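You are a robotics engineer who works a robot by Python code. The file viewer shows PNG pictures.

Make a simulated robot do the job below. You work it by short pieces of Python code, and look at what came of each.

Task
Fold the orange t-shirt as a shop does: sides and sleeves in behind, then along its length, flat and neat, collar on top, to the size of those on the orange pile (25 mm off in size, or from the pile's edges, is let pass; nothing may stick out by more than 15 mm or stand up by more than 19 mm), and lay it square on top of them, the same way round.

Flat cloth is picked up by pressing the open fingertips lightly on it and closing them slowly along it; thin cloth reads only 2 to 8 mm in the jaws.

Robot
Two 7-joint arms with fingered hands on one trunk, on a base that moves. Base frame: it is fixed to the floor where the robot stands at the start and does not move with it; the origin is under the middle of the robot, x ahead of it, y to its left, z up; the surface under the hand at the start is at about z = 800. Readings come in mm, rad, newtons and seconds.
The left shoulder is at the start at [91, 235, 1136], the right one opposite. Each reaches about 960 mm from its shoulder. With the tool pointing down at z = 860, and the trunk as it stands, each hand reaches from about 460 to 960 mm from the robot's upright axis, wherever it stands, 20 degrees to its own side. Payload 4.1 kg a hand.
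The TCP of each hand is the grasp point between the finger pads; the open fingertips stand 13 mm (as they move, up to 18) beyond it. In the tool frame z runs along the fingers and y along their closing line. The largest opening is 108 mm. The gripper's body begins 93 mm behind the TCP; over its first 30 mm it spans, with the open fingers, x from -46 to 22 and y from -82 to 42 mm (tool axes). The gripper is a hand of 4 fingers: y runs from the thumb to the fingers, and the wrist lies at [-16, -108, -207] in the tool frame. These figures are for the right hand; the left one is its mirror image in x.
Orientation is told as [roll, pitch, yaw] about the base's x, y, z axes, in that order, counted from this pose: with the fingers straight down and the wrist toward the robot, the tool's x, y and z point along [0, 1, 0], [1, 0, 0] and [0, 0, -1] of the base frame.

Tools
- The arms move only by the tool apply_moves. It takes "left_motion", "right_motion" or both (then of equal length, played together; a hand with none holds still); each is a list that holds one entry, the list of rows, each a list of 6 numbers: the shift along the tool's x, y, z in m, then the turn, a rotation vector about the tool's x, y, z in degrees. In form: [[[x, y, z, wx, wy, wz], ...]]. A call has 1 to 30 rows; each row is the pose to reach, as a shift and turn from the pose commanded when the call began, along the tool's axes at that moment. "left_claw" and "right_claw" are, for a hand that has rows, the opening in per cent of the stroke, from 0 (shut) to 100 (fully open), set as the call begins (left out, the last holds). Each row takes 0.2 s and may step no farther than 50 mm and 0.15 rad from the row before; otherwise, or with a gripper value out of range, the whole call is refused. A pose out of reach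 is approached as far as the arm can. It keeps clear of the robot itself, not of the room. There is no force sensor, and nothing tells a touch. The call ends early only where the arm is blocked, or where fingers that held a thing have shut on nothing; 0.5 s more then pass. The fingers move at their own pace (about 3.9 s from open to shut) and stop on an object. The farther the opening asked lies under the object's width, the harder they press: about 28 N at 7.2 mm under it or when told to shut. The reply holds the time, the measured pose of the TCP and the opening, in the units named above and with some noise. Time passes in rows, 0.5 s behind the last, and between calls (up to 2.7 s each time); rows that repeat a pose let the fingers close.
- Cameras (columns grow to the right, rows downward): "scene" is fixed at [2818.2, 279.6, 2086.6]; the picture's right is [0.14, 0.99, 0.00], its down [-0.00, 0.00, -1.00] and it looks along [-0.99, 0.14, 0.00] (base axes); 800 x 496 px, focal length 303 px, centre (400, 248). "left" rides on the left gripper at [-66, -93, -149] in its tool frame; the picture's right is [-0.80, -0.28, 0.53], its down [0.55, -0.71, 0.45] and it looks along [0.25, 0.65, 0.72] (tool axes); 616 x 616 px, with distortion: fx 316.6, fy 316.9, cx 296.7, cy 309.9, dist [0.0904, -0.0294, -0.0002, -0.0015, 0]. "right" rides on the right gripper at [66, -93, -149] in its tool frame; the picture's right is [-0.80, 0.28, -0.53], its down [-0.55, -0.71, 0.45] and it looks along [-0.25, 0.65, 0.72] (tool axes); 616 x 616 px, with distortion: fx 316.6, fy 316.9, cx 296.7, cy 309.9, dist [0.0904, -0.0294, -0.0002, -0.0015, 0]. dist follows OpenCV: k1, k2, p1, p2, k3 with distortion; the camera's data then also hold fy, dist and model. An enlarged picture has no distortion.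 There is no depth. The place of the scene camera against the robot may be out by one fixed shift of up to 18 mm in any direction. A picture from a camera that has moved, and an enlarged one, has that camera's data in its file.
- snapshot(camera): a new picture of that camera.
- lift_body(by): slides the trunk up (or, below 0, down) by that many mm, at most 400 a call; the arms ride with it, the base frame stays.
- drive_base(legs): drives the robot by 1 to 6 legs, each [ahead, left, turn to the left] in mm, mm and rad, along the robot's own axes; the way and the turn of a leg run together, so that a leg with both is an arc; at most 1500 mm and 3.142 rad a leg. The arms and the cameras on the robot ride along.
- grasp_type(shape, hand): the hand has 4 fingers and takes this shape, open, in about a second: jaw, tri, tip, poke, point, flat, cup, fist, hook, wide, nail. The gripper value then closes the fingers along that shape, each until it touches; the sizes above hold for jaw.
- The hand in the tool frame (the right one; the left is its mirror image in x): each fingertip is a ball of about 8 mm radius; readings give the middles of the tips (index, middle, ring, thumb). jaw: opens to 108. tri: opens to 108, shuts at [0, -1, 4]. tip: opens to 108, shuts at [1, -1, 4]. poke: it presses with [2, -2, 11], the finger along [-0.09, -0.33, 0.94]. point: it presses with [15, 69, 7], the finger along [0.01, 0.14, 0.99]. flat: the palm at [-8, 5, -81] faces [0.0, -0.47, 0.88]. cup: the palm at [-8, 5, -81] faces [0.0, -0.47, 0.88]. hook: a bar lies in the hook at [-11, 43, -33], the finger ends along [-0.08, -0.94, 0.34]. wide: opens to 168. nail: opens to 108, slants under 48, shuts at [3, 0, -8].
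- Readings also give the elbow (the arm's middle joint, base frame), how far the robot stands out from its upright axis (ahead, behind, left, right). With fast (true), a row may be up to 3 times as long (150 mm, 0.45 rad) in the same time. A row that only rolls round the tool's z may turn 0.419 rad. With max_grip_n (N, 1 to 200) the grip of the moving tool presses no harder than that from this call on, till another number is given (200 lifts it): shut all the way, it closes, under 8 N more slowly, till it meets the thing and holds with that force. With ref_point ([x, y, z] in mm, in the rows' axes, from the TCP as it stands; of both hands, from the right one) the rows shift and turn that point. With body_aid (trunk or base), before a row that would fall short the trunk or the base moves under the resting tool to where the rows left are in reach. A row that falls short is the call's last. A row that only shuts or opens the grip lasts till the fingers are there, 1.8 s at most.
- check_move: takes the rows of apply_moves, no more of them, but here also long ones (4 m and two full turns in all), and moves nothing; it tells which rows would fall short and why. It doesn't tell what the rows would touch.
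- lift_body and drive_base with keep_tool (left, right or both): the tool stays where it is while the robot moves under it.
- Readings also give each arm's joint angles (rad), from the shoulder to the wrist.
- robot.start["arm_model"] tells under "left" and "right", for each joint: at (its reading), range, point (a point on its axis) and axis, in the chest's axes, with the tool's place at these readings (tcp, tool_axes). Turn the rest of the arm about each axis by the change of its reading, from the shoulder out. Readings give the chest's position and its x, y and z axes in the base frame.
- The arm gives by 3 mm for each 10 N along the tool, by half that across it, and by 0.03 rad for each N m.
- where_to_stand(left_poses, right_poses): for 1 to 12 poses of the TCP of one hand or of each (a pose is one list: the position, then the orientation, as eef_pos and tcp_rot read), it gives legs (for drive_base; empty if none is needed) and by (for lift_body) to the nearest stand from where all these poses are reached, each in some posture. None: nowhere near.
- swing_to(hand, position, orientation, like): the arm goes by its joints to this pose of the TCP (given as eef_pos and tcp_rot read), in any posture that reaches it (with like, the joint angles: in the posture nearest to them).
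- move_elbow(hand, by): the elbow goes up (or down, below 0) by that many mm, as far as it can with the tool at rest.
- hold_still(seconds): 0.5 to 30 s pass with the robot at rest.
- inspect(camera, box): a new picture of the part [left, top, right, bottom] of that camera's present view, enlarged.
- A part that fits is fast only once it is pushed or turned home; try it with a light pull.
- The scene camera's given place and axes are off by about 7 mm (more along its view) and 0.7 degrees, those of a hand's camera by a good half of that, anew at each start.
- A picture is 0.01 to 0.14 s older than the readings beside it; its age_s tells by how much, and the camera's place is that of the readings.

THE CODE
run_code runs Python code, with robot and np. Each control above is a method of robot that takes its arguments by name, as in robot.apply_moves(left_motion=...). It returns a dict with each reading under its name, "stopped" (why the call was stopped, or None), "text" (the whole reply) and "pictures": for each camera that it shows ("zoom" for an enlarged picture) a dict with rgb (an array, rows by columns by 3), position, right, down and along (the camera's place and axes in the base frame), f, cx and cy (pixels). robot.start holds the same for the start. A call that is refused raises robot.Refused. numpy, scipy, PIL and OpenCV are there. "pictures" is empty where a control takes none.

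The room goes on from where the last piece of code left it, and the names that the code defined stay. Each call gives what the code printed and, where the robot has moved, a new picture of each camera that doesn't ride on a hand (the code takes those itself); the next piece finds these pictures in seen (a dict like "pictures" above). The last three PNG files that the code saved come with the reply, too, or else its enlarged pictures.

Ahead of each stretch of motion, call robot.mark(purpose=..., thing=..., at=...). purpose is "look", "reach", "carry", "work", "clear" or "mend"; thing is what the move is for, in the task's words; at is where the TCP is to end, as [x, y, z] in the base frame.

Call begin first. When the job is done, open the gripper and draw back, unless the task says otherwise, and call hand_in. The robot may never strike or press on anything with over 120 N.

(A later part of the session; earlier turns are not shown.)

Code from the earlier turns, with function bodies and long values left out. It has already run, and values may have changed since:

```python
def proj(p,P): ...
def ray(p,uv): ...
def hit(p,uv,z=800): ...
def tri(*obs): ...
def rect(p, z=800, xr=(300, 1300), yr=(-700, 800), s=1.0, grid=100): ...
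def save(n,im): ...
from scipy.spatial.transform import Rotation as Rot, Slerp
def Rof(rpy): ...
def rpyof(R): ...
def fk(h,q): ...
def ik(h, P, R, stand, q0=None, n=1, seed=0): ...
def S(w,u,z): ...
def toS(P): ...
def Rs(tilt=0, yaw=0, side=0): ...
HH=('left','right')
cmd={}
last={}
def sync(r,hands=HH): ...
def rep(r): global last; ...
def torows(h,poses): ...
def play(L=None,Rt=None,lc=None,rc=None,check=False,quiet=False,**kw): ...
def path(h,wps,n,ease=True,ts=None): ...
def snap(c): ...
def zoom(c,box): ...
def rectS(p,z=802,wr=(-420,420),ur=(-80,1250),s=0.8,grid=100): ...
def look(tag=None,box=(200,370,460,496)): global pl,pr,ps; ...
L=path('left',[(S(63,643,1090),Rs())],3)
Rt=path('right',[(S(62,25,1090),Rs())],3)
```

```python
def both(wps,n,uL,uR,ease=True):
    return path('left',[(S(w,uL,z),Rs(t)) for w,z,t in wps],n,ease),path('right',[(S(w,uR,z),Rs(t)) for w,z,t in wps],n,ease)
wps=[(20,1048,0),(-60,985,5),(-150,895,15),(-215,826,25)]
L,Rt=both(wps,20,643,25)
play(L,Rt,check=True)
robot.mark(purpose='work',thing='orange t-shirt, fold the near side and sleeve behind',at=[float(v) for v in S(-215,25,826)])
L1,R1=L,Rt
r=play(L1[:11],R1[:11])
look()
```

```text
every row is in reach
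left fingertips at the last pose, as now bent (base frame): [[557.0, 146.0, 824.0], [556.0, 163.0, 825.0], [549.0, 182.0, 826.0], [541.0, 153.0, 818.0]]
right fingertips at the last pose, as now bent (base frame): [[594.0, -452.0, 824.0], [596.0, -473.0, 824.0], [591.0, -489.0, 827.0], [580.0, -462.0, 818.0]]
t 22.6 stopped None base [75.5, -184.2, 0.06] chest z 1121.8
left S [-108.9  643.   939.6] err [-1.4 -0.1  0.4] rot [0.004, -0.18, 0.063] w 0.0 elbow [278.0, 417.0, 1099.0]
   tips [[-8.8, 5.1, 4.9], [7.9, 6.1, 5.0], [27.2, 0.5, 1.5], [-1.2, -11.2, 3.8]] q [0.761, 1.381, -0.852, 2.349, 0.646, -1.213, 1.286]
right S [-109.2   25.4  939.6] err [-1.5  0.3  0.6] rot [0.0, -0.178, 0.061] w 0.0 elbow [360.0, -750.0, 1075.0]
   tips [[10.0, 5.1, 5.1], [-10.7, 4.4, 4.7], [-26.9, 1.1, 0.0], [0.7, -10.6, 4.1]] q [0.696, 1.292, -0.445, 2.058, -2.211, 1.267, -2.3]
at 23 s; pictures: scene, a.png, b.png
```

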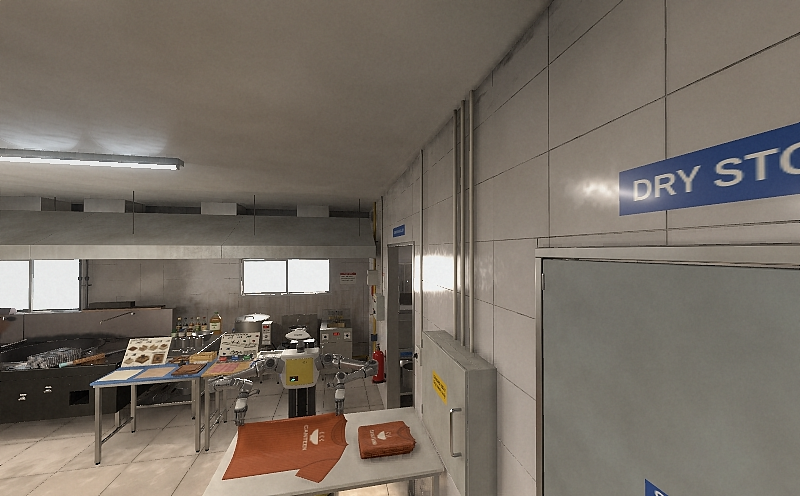

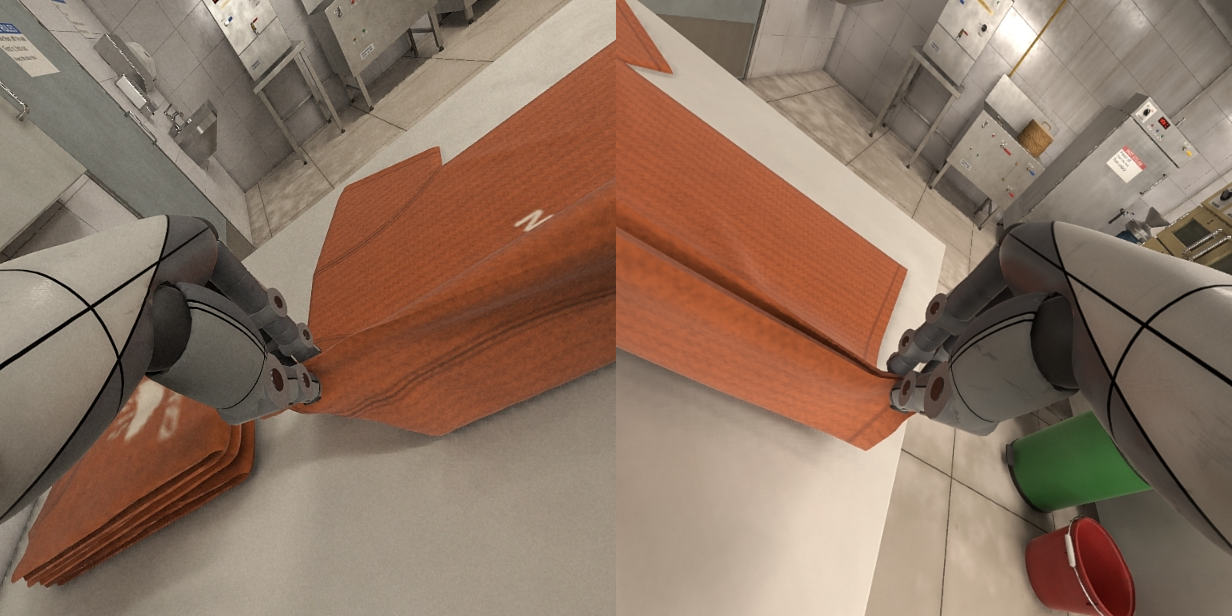

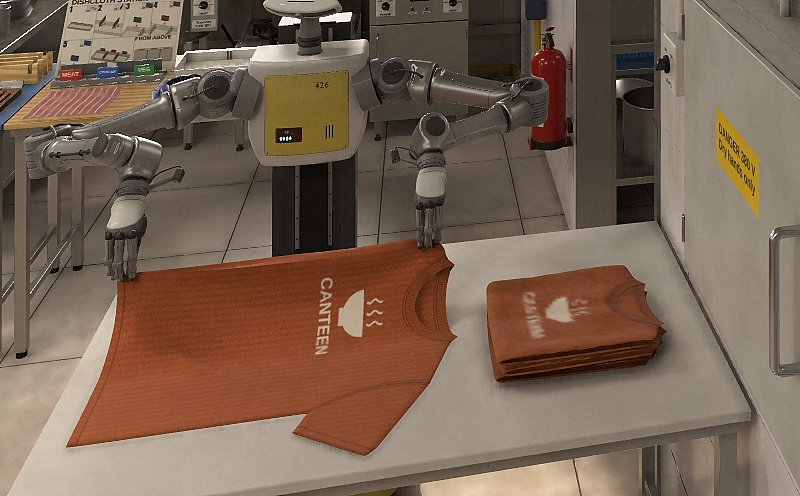

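```python
r=play(L1[11:],R1[11:])
look()
save('c',rectS(ps,z=805))
```

```text
t 26.1 stopped None base [75.5, -184.2, 0.06] chest z 1121.3
left S [-215.8  643.6  826.3] err [-0.8  0.5  0.3] rot [0.0, -0.435, 0.061] w 0.0 elbow [164.0, 427.0, 1016.0]
   tips [[-8.8, 5.1, 4.9], [7.9, 6.1, 5.0], [27.2, 0.5, 1.5], [-1.2, -11.2, 3.8]] q [0.155, 1.342, -0.904, 2.45, -0.319, -1.082, 1.613]
right S [-215.5   25.7  826.6] err [-0.6  0.7  0.6] rot [-0.003, -0.436, 0.065] w 0.0 elbow [221.0, -772.0, 983.0]
   tips [[8.8, 5.1, 4.8], [-10.7, 4.4, 4.7], [-26.5, 0.9, 1.9], [0.5, -9.9, 4.6]] q [0.026, 1.216, -0.229, 2.452, -2.859, 1.084, -2.065]
at 27 s; pictures: scene, a.png, b.png, c.png
```

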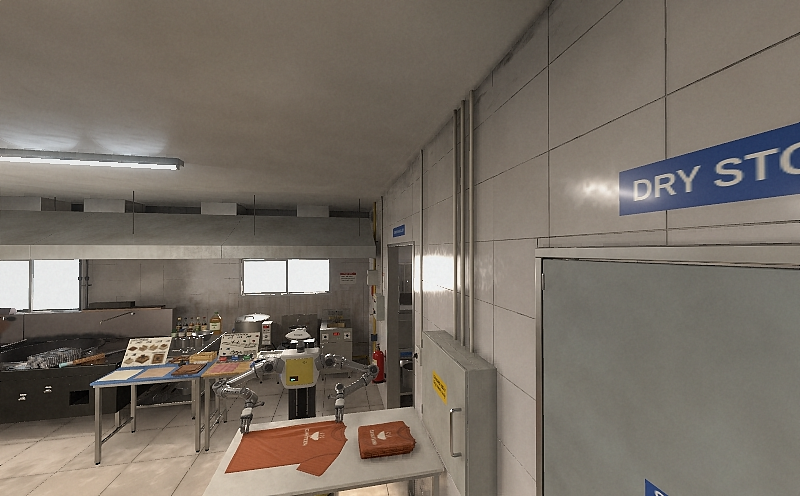

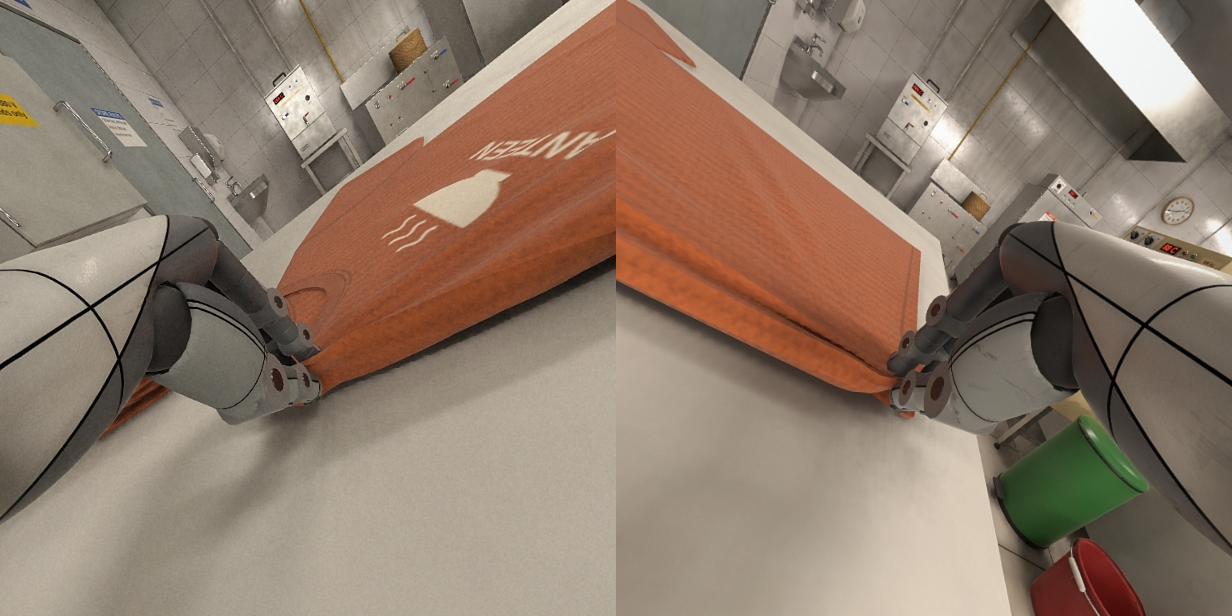

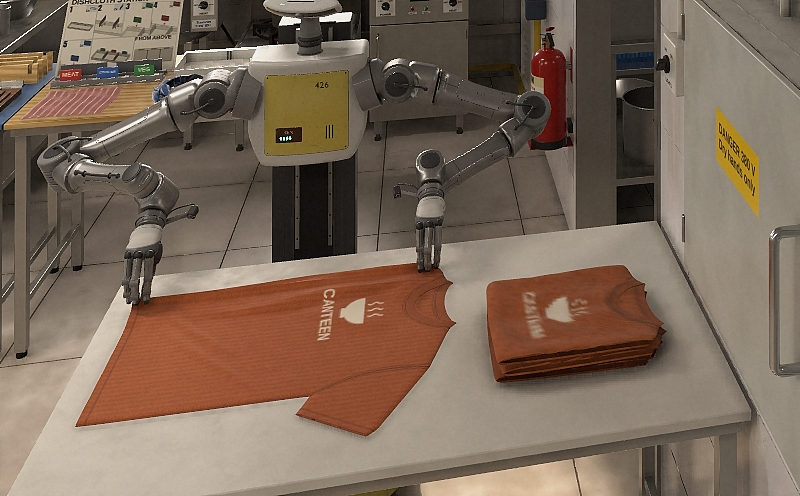

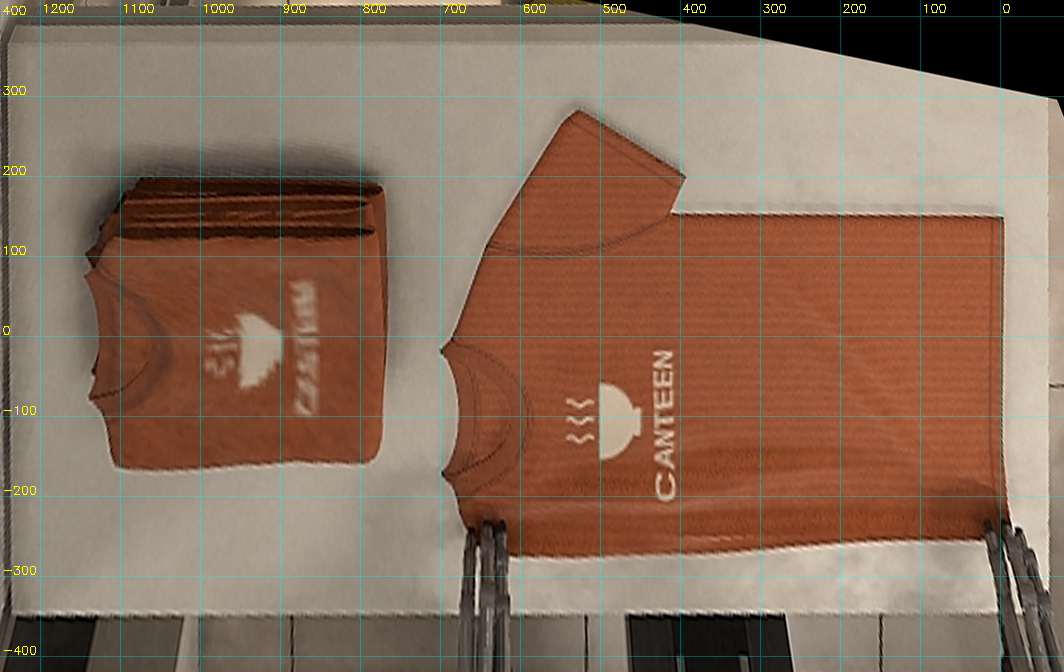

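```python
robot.mark(purpose='clear',thing='orange t-shirt, near fold',at=[float(v) for v in S(-235,27,870)])
L,Rt=both([(-218,824,25)],1,641,27)
r=play(L+L*3,Rt+Rt*3,lc=30,rc=30,quiet=True)
L,Rt=both([(-232,845,23),(-228,885,15)],4,640,28,ease=False)
r=play(L,Rt,lc=48,rc=48,quiet=True)
robot.mark(purpose='reach',thing='orange t-shirt, far side fold line',at=[float(v) for v in S(36,30,900)])
L,Rt=both([(-150,925,8),(-20,915,0)],7,638,30)
r=play(L,Rt)
look()
save('c',rectS(ps,z=805))
```

```text
t 33.3 stopped None base [75.5, -184.2, 0.06] chest z 1120.7
left S [-27.4 639.4 905.6] err [-7.5  0.9 -9.4] rot [-0.005, -0.103, 0.059] w 49.6 elbow [362.0, 353.0, 1262.0]
   tips [[-9.0, 32.5, 4.1], [9.2, 33.1, 4.2], [27.0, 33.5, 0.5], [2.9, -34.5, 2.8]] q [1.763, 1.302, -2.157, 2.033, 0.618, -0.67, 1.702]
right S [-25.5  30.3 912. ] err [-5.6 -0.1 -3. ] rot [-0.002, -0.052, 0.065] w 51.0 elbow [425.0, -687.0, 1014.0]
   tips [[9.0, 32.7, 3.6], [-9.6, 33.9, 3.9], [-26.6, 34.3, 0.0], [-3.4, -34.4, 3.2]] q [0.778, 1.007, -0.394, 1.698, -2.257, 1.386, -2.594]
at 33 s; pictures: scene, a.png, b.png, c.png
```

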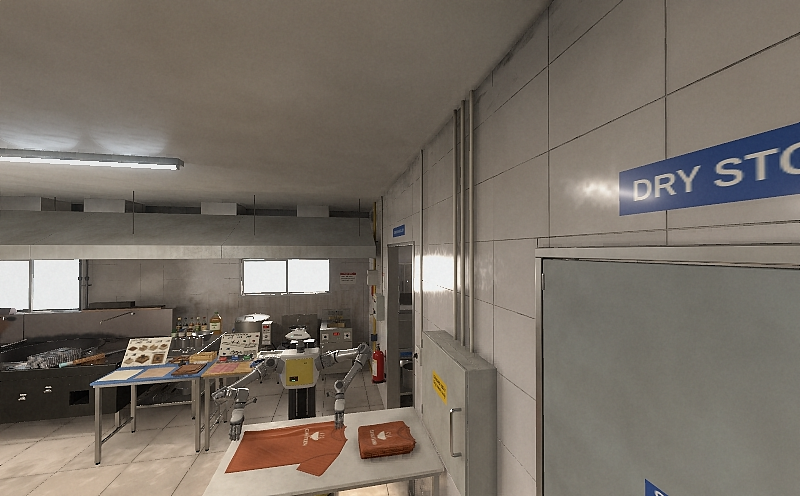

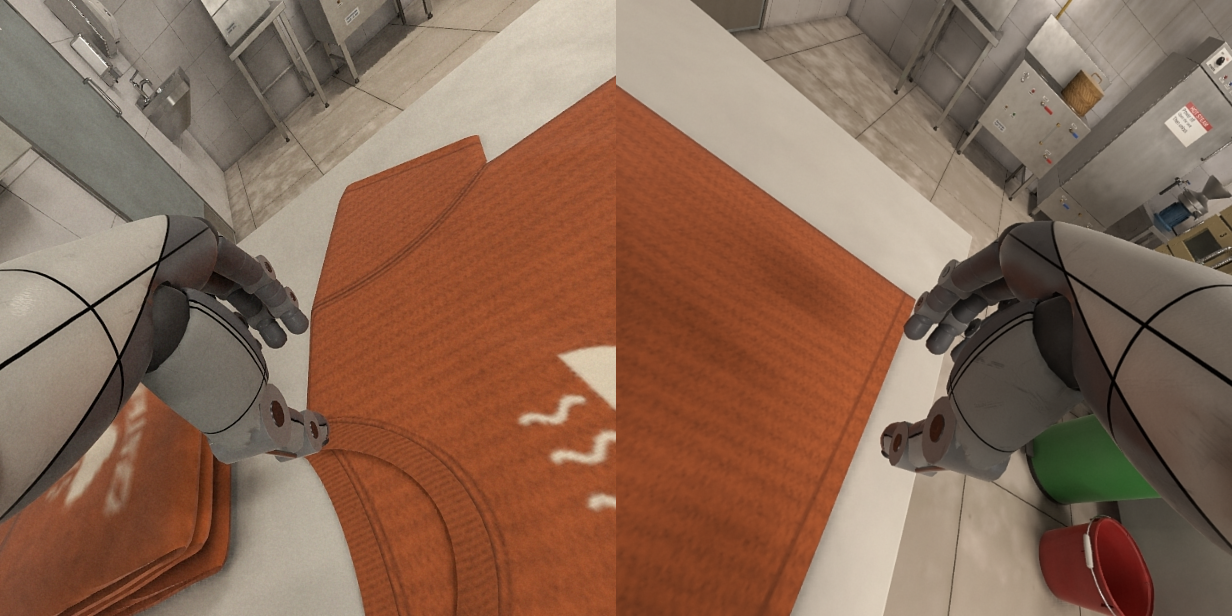

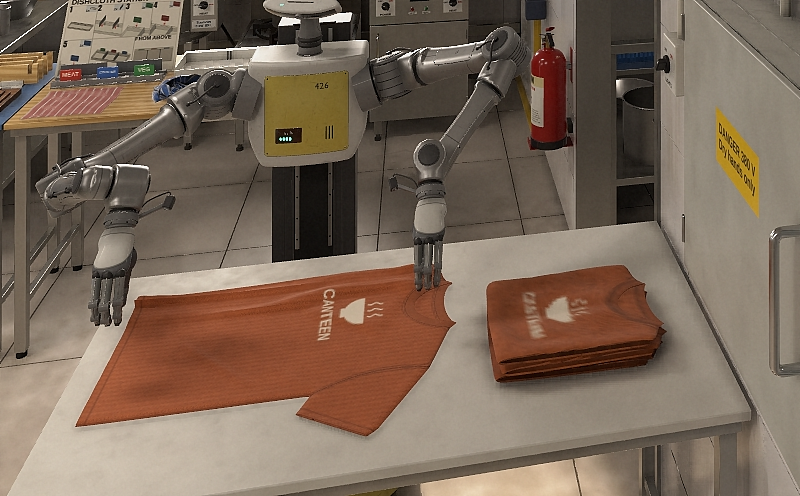

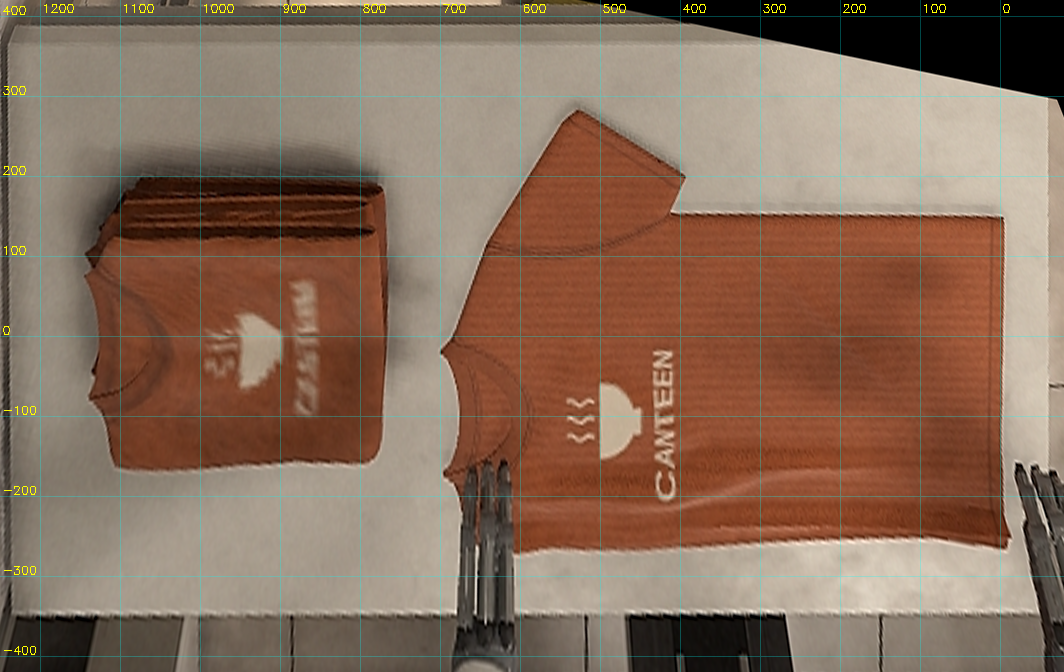

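```python
print(last['text'])
r=robot.snapshot(camera='scene'); print(r['text'])
q=zoom('scene',[236,408,356,483]);save('a',q['rgb']);p4s=q
q=zoom('scene',[285,412,350,452]);save('b',q['rgb'])
q=zoom('scene',[235,420,300,460]);save('c',q['rgb'])
```

```text
clock: 33.3
left_eef_pos: [737.9, 162.4, 905.6]
left_tcp_rot: [-0.005, -0.103, 0.059]
left_gripper_width: 49.6
left_shape: jaw
left_fingertips: [[-9.0, 32.5, 4.1], [9.2, 33.1, 4.2], [27.0, 33.5, 0.5], [2.9, -34.5, 2.8]]
left_joint angles: [1.763, 1.302, -2.157, 2.033, 0.618, -0.67, 1.702]
left_elbow: [362.0, 353.0, 1262.0]
right_eef_pos: [778.1, -445.4, 912.0]
right_tcp_rot: [-0.002, -0.052, 0.065]
right_gripper_width: 51.0
right_shape: jaw
right_fingertips: [[9.0, 32.7, 3.6], [-9.6, 33.9, 3.9], [-26.6, 34.3, 0.0], [-3.4, -34.4, 3.2]]
right_joint angles: [0.778, 1.007, -0.394, 1.698, -2.257, 1.386, -2.594]
right_elbow: [425.0, -687.0, 1014.0]
left joints allow a turn about the tool's z of: [0.698, -2.618]
right joints allow a turn about the tool's z of: [5.76, -0.349]
trunk travel left (down, up): [-628.0, 312.0]
robot x, y, heading: [75.5, -184.2, 0.06]
stands out: [750.0, 290.0, 600.0, 610.0]
chest position: [81.1, -184.5, 1120.7]
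chest axes: [[0.998, 0.0632, -0.0041], [-0.0632, 0.998, 0.0001], [0.0041, 0.0002, 1.0]]
taken
at 33 s; pictures: a.png, b.png, c.png
```

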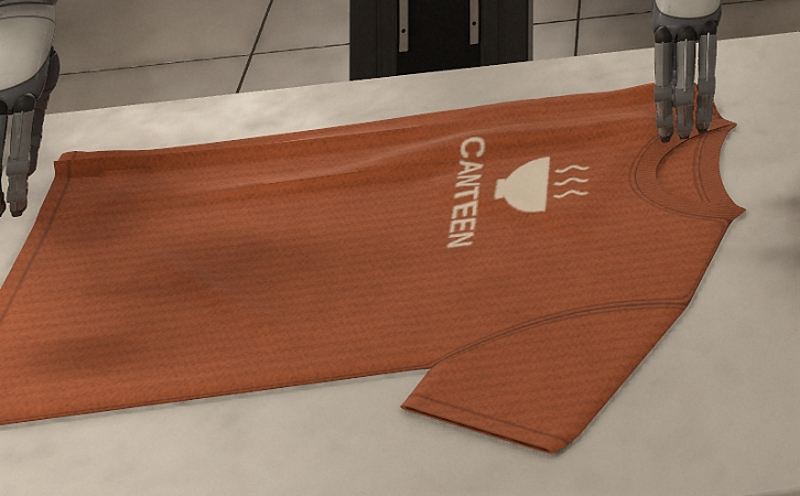

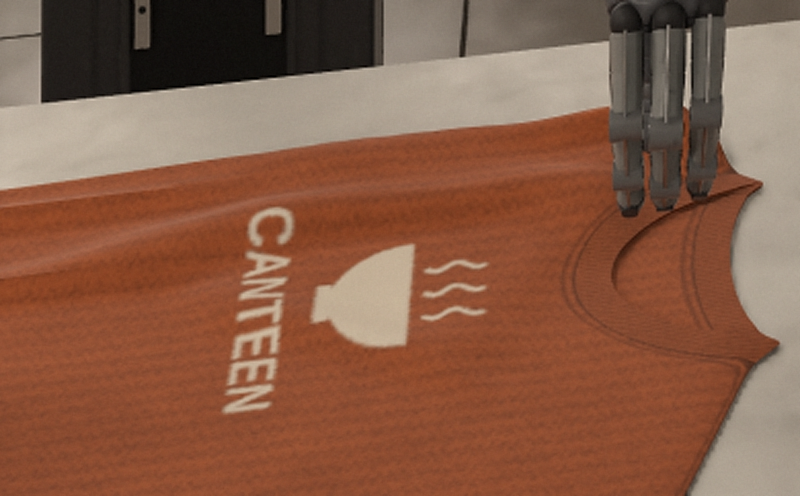

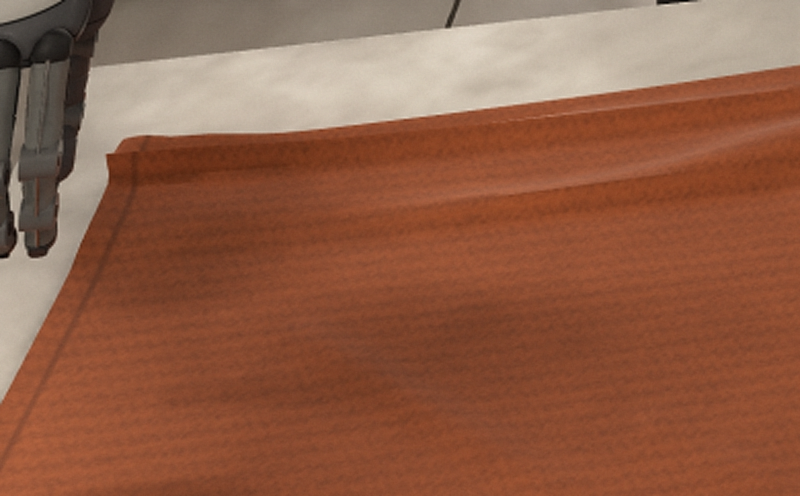

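```python
sync(last)
KEYS=('clock','left_','right_','left joints','right joints','trunk travel','robot x','stands out','chest ')
_play=play
def extra(r):
    e=[l for l in r['text'].split('\n') if not l.startswith(KEYS)]
    if e: print('MSG',e)
def play(L=None,Rt=None,lc=None,rc=None,check=False,quiet=False,**kw):
    r=_play(L,Rt,lc,rc,check,quiet,**kw)
    if r is not None:
        extra(r)
        for h in HH:
            e=np.linalg.norm(np.array(r[h+'_eef_pos'])-cmd[h][0]);a=Rot.from_matrix(Rof(r[h+'_tcp_rot'])@cmd[h][1].T).magnitude()
            if e>7 or a>0.04: print('OFF',h,round(e,1),round(a,3))
    return r
save('a',rectS(pl,z=803,wr=(-300,350),ur=(350,900),s=1.2,grid=50));save('b',rectS(pr,z=803,wr=(-300,350),ur=(-100,450),s=1.2,grid=50))
st=(75.5,-184.2,0.06,1121)
ql=last['left_joint angles'];qr=last['right_joint angles']
for (w,z,t) in [(35,812,0),(-60,1010,0),(-130,1050,0),(-170,1060,0),(-60,980,-5),(10,850,-15),(15,824,-20),(15,824,-25)]:
    a=ik('left',S(w,640,z),Rs(t),st,ql);b=ik('right',S(w,28,z),Rs(t),st,qr);ql=a[1];qr=b[1]
    print(w,z,t,a,b)
```

```text
35 812 0 (np.float64(0.0), array([ 1.62,  1.05, -2.18,  1.67,  0.77, -0.5 ,  1.62]), array([ 438.,  303., 1211.])) (np.float64(0.0), array([ 0.79,  0.83, -0.48,  1.34, -2.33,  1.19, -2.75]), array([ 448., -638.,  975.]))
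-60 1010 0 (np.float64(0.0), array([ 2.06,  1.37, -2.17,  2.11,  1.16, -0.78,  1.33]), array([ 323.,  348., 1325.])) (np.float64(0.0), array([ 0.92,  1.08, -0.36,  1.72, -2.1 ,  1.59, -2.59]), array([ 435., -692., 1068.]))
-130 1050 0 (np.float64(0.0), array([ 2.19,  1.53, -2.16,  2.31,  1.22, -0.92,  1.31]), array([ 262.,  373., 1330.])) (np.float64(0.0), array([ 0.9 ,  1.19, -0.27,  1.91, -1.98,  1.69, -2.48]), array([ 409., -718., 1092.]))
-170 1060 0 (np.float64(0.0), array([ 2.25,  1.62, -2.15,  2.43,  1.24, -0.99,  1.32]), array([ 231.,  386., 1322.])) (np.float64(0.0), array([ 0.86,  1.25, -0.21,  2.02, -1.91,  1.73, -2.42]), array([ 390., -733., 1101.]))
-60 980 -5 (np.float64(0.0), array([ 2.  ,  1.33, -2.15,  2.06,  1.25, -0.78,  1.27]), array([ 342.,  341., 1317.])) (np.float64(0.0), array([ 0.91,  1.05, -0.39,  1.66, -2.09,  1.6 , -2.61]), array([ 440., -685., 1059.]))
10 850 -15 (np.float64(0.0), array([ 1.72,  1.03, -2.08,  1.63,  1.5 , -0.69,  1.01]), array([ 442.,  287., 1243.])) (np.float64(0.0), array([ 0.93,  0.83, -0.52,  1.22, -2.18,  1.47, -2.82]), array([ 478., -623., 1014.]))
15 824 -20 (np.float64(0.0), array([ 1.65,  0.96, -2.03,  1.5 ,  1.65, -0.75,  0.86]), array([ 460.,  272., 1219.])) (np.float64(0.0), array([ 0.96,  0.78, -0.54,  1.08, -2.18,  1.48, -2.89]), array([ 490., -603., 1011.]))
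15 824 -25 (np.float64(0.0), array([ 1.63,  0.92, -1.97,  1.39,  1.78, -0.87,  0.73]), array([ 470.,  261., 1208.])) (np.float64(0.0), array([ 1.01,  0.74, -0.55,  0.96, -2.17,  1.54, -2.94]), array([ 502., -586., 1020.]))
at 33 s; pictures: a.png, b.png
```

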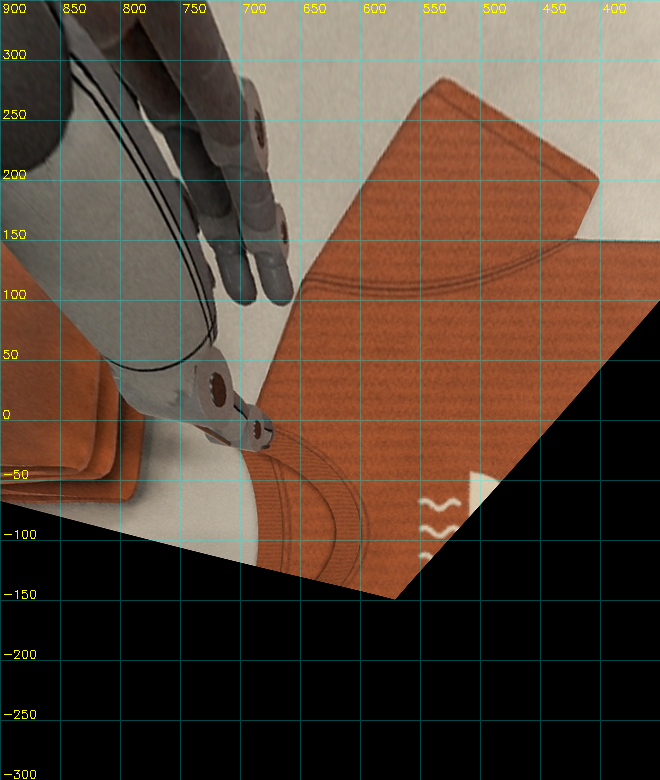

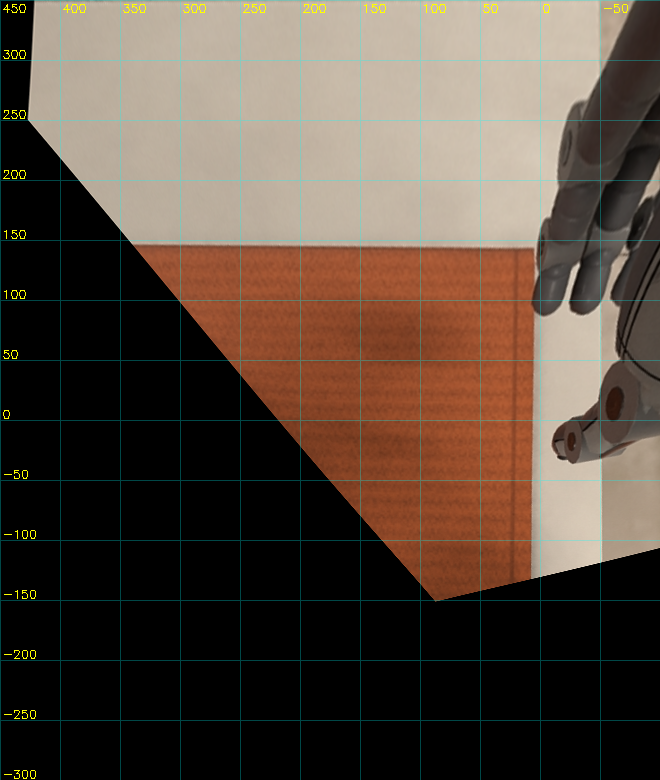

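```python
robot.mark(purpose='reach',thing='orange t-shirt, far side fold line',at=[float(v) for v in S(33,32,812)])
L=path('left',[(S(30,638,862),Rs()),(S(36,638,818),Rs())],7);Rt=path('right',[(S(26,32,862),Rs()),(S(32,32,818),Rs())],7)
play(L,Rt,check=True)
r=play(L,Rt)
```

```text
every row is in reach
left fingertips at the last pose, as now bent (base frame): [[834.0, 158.0, 815.0], [833.0, 177.0, 816.0], [833.0, 194.0, 820.0], [767.0, 165.0, 817.0]]
right fingertips at the last pose, as now bent (base frame): [[868.0, -429.0, 814.0], [870.0, -448.0, 814.0], [871.0, -465.0, 818.0], [802.0, -445.0, 815.0]]
t 35.9 stopped None base [75.5, -184.2, 0.06] chest z 1121.3
left S [ 35.2 637.4 819.7] err [-0.8 -0.6  1.7] rot [0.004, 0.003, 0.063] w 49.6 elbow [430.0, 311.0, 1209.0]
   tips [[-9.0, 32.5, 4.1], [9.2, 33.1, 4.2], [27.0, 33.5, 0.5], [2.9, -34.5, 2.8]] q [1.6, 1.075, -2.103, 1.703, 0.805, -0.557, 1.557]
right S [ 32.   31.8 817.7] err [-0.  -0.3 -0.3] rot [0.003, -0.002, 0.061] w 51.0 elbow [447.0, -645.0, 978.0]
   tips [[9.0, 32.7, 3.6], [-9.6, 33.9, 3.9], [-26.6, 34.3, 0.0], [-3.4, -34.4, 3.2]] q [0.787, 0.857, -0.482, 1.398, -2.33, 1.215, -2.714]
at 36 s; pictures: scene
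```

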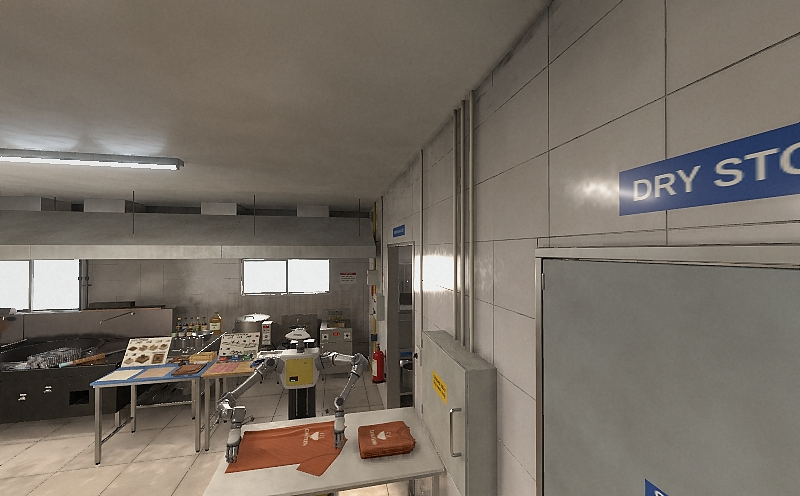

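```python
L=path('left',[(S(36,638.5,810.5),Rs())],2);Rt=path('right',[(S(32,32,812.5),Rs())],2)
r=play(L,Rt)
robot.mark(purpose='work',thing='orange t-shirt, pinch the far fold line',at=[float(v) for v in S(32,32,812)])
if 813<r['left_eef_pos'][2]<816.5 and 813<r['right_eef_pos'][2]<816.5:
    r=play([cmd['left']]*2,[cmd['right']]*2,lc=0,rc=0)
look()
save('c',rectS(ps,z=805))
```

```text
t 36.8 stopped None base [75.5, -184.2, 0.06] chest z 1121.4
left S [ 36.  637.7 814.8] err [ 0.1 -0.8  4.3] rot [0.004, -0.002, 0.063] w 50.7 elbow [431.0, 311.0, 1204.0]
   tips [[-9.0, 32.5, 4.1], [9.2, 33.1, 4.2], [27.0, 33.5, 0.5], [2.9, -34.5, 2.8]] q [1.581, 1.072, -2.094, 1.691, 0.787, -0.553, 1.564]
right S [ 32.   31.7 814.4] err [-0.  -0.4  1.9] rot [0.003, -0.004, 0.061] w 51.3 elbow [447.0, -644.0, 977.0]
   tips [[9.2, 33.4, 4.1], [-9.6, 33.9, 3.9], [-26.6, 34.3, 0.0], [-3.4, -34.4, 3.2]] q [0.784, 0.853, -0.485, 1.393, -2.332, 1.206, -2.716]
t 40.2 stopped None base [75.4, -184.2, 0.06] chest z 1121.3
left S [ 35.6 637.3 815.8] err [-0.3 -1.2  5.3] rot [0.002, 0.002, 0.063] w 0.0 elbow [432.0, 310.0, 1205.0]
   tips [[-8.7, 2.9, 3.5], [6.1, 4.2, 5.3], [27.0, 0.3, 0.3], [0.1, -11.2, 4.2]] q [1.587, 1.068, -2.098, 1.689, 0.799, -0.552, 1.559]
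right S [ 31.7  31.9 815.7] err [-0.3 -0.2  3.2] rot [0.003, -0.004, 0.061] w 0.0 elbow [447.0, -644.0, 977.0]
   tips [[9.2, 4.2, 4.8], [-5.6, 5.7, 4.3], [-27.2, -0.3, 0.2], [-0.2, -10.6, 3.8]] q [0.787, 0.853, -0.485, 1.391, -2.332, 1.208, -2.714]
at 40 s; pictures: scene, a.png, b.png, c.png
```

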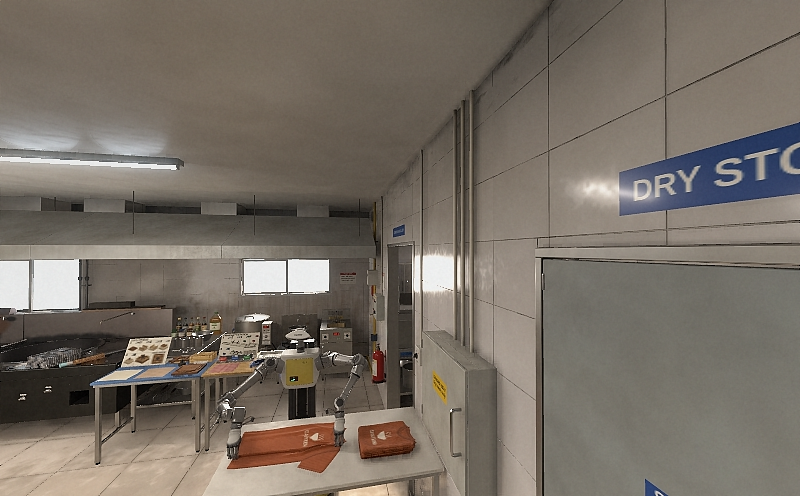

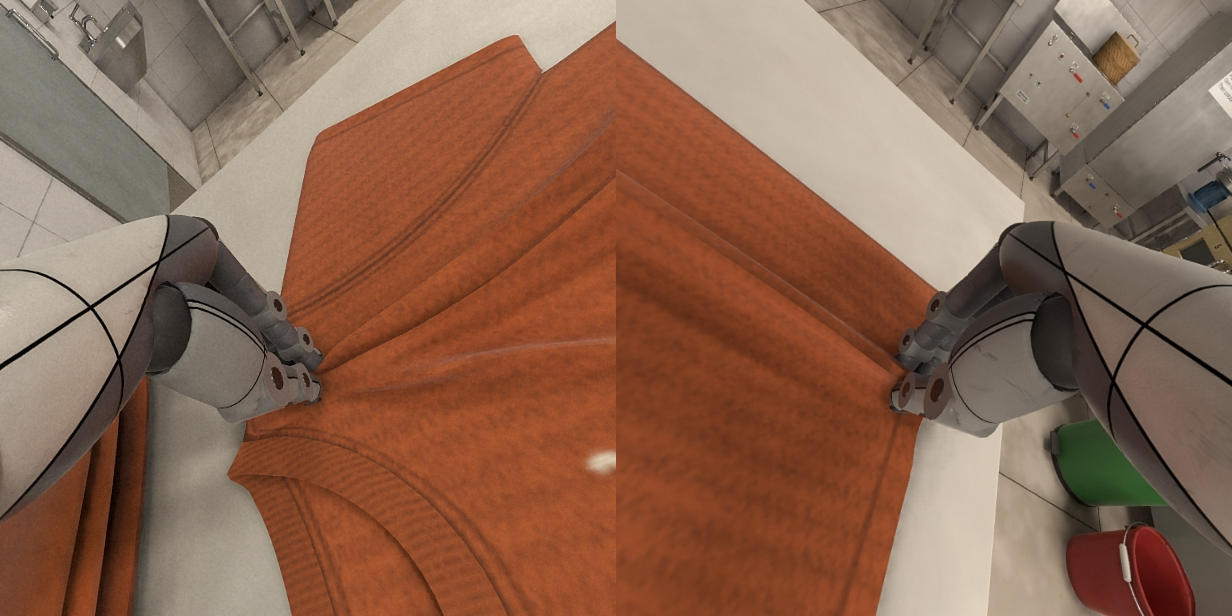

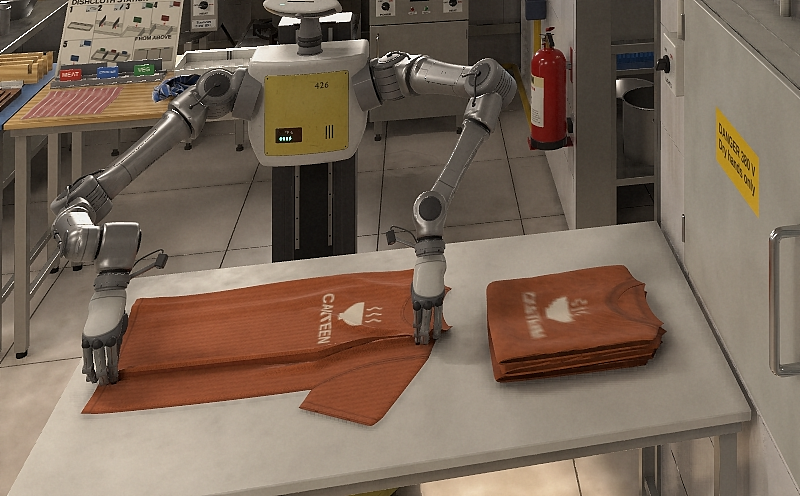

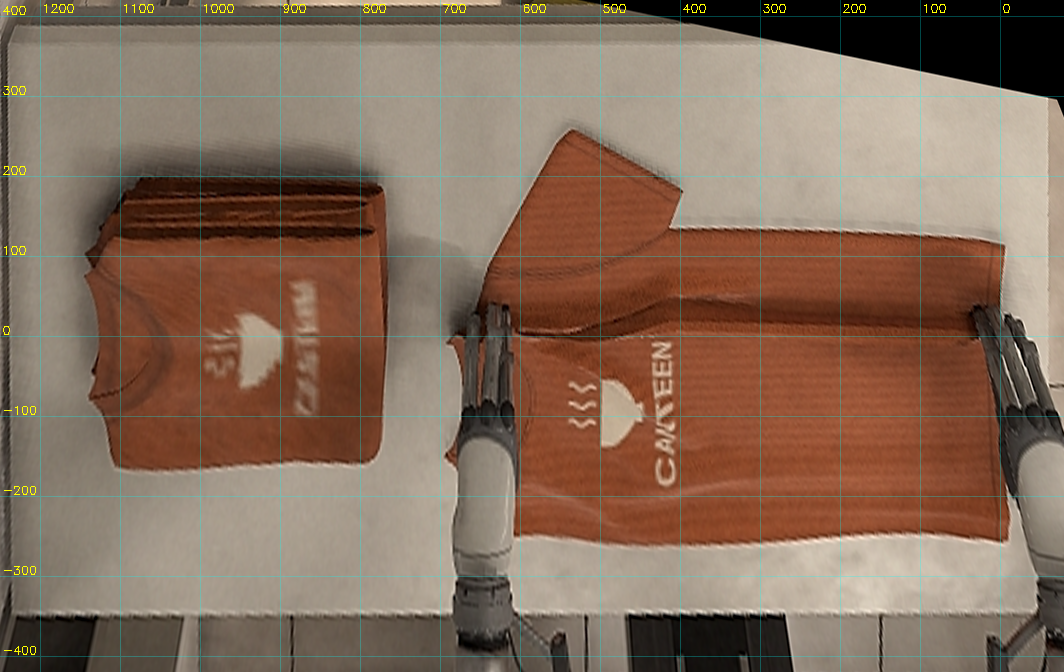

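```python
robot.mark(purpose='work',thing='orange t-shirt, fold the far side and sleeve behind',at=[float(v) for v in S(-165,27,1042)])
def both2(wps,n,ease=True):
    return path('left',[(S(w+2,uL,z),Rs(t)) for w,z,t,uL,uR in wps],n,ease),path('right',[(S(w-2,uR,z),Rs(t)) for w,z,t,uL,uR in wps],n,ease)
L,Rt=both2([(22,860,0,641,29),(-18,930,0,643,27),(-75,992,0,643,27),(-165,1042,0,643,27)],15)
play(L,Rt,check=True)
r=play(L,Rt)
look()
save('c',zoom('scene',[225,395,360,479])['rgb'])
```

```text
every row is in reach
left fingertips at the last pose, as now bent (base frame): [[606.0, 147.0, 1040.0], [607.0, 162.0, 1039.0], [600.0, 183.0, 1044.0], [591.0, 155.0, 1040.0]]
right fingertips at the last pose, as now bent (base frame): [[640.0, -448.0, 1037.0], [643.0, -463.0, 1037.0], [638.0, -484.0, 1041.0], [626.0, -458.0, 1038.0]]
t 43.7 stopped None base [75.5, -184.2, 0.06] chest z 1120.0
left S [-163.4  641.5 1043.8] err [-0.3 -1.6  1.8] rot [0.002, 0.002, 0.065] w 0.0 elbow [236.0, 389.0, 1311.0]
   tips [[-10.8, 3.1, 3.7], [6.0, 6.1, 6.4], [27.0, 0.3, 0.3], [-1.3, -10.1, 3.6]] q [2.161, 1.628, -2.091, 2.428, 1.189, -0.993, 1.333]
right S [-167.1   27.9 1042.1] err [-0.1  0.9  0.1] rot [0.003, -0.004, 0.061] w 0.0 elbow [388.0, -735.0, 1087.0]
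   tips [[9.2, 4.2, 4.8], [-5.8, 7.1, 5.1], [-27.2, -0.3, 0.2], [1.0, -11.2, 4.5]] q [0.815, 1.236, -0.183, 2.044, -1.937, 1.716, -2.409]
at 45 s; pictures: scene, a.png, b.png, c.png
```

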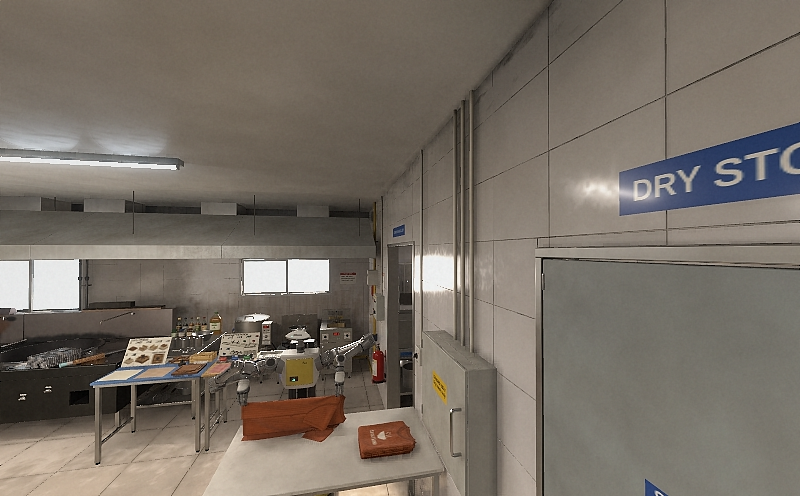

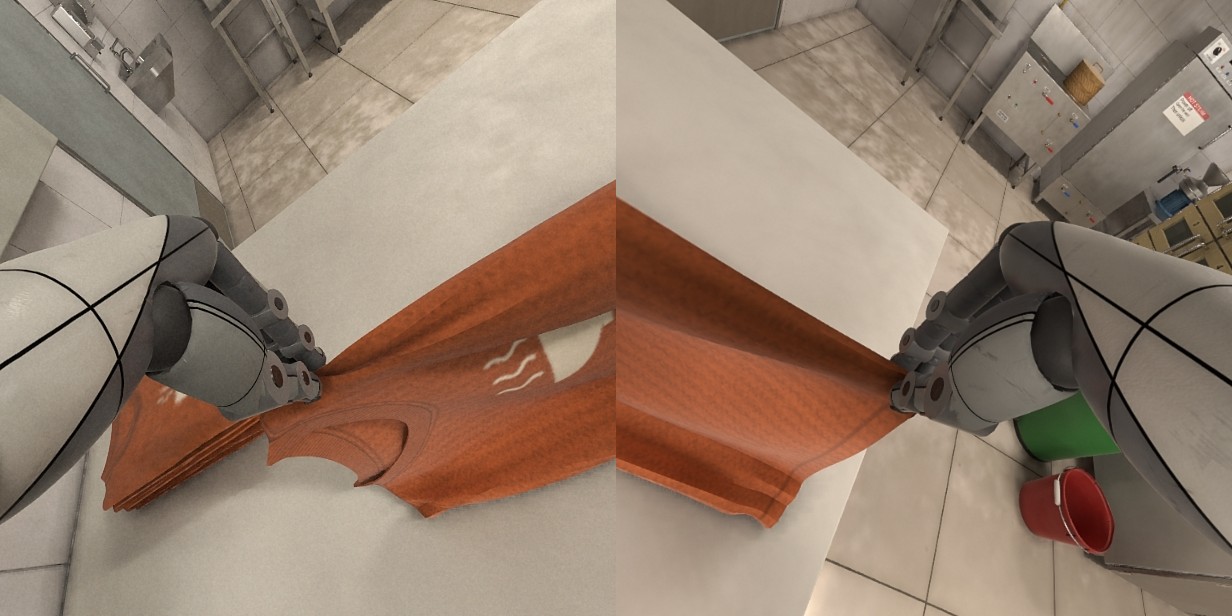

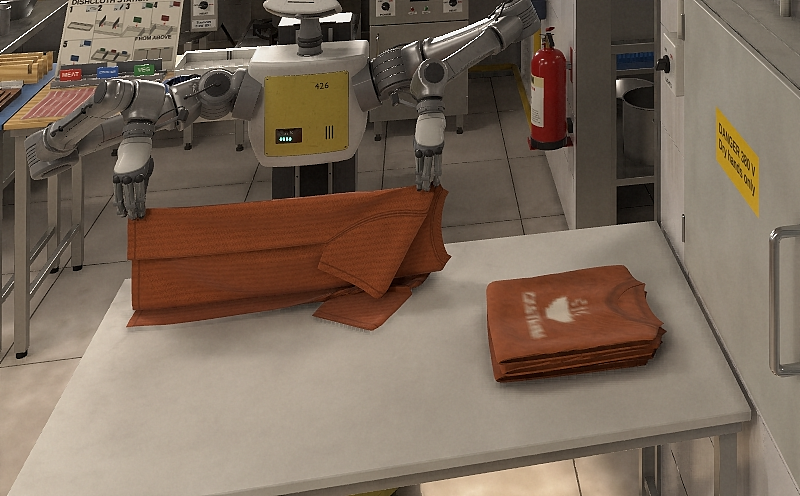

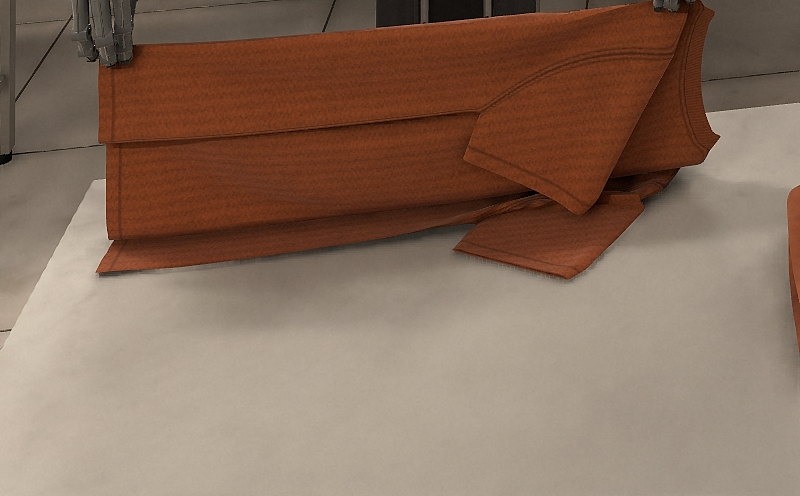

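```python
q=zoom('scene',[290,412,350,450]);save('a',q['rgb'])
save('b',rectS(ps,z=803,wr=(-420,100),ur=(-80,780),s=1.3,grid=50))
save('c',np.hstack([zoom('left',[330,330,616,616])['rgb'],zoom('right',[0,330,286,616])['rgb']]))
```

```text
at 45 s; pictures: a.png, b.png, c.png
```

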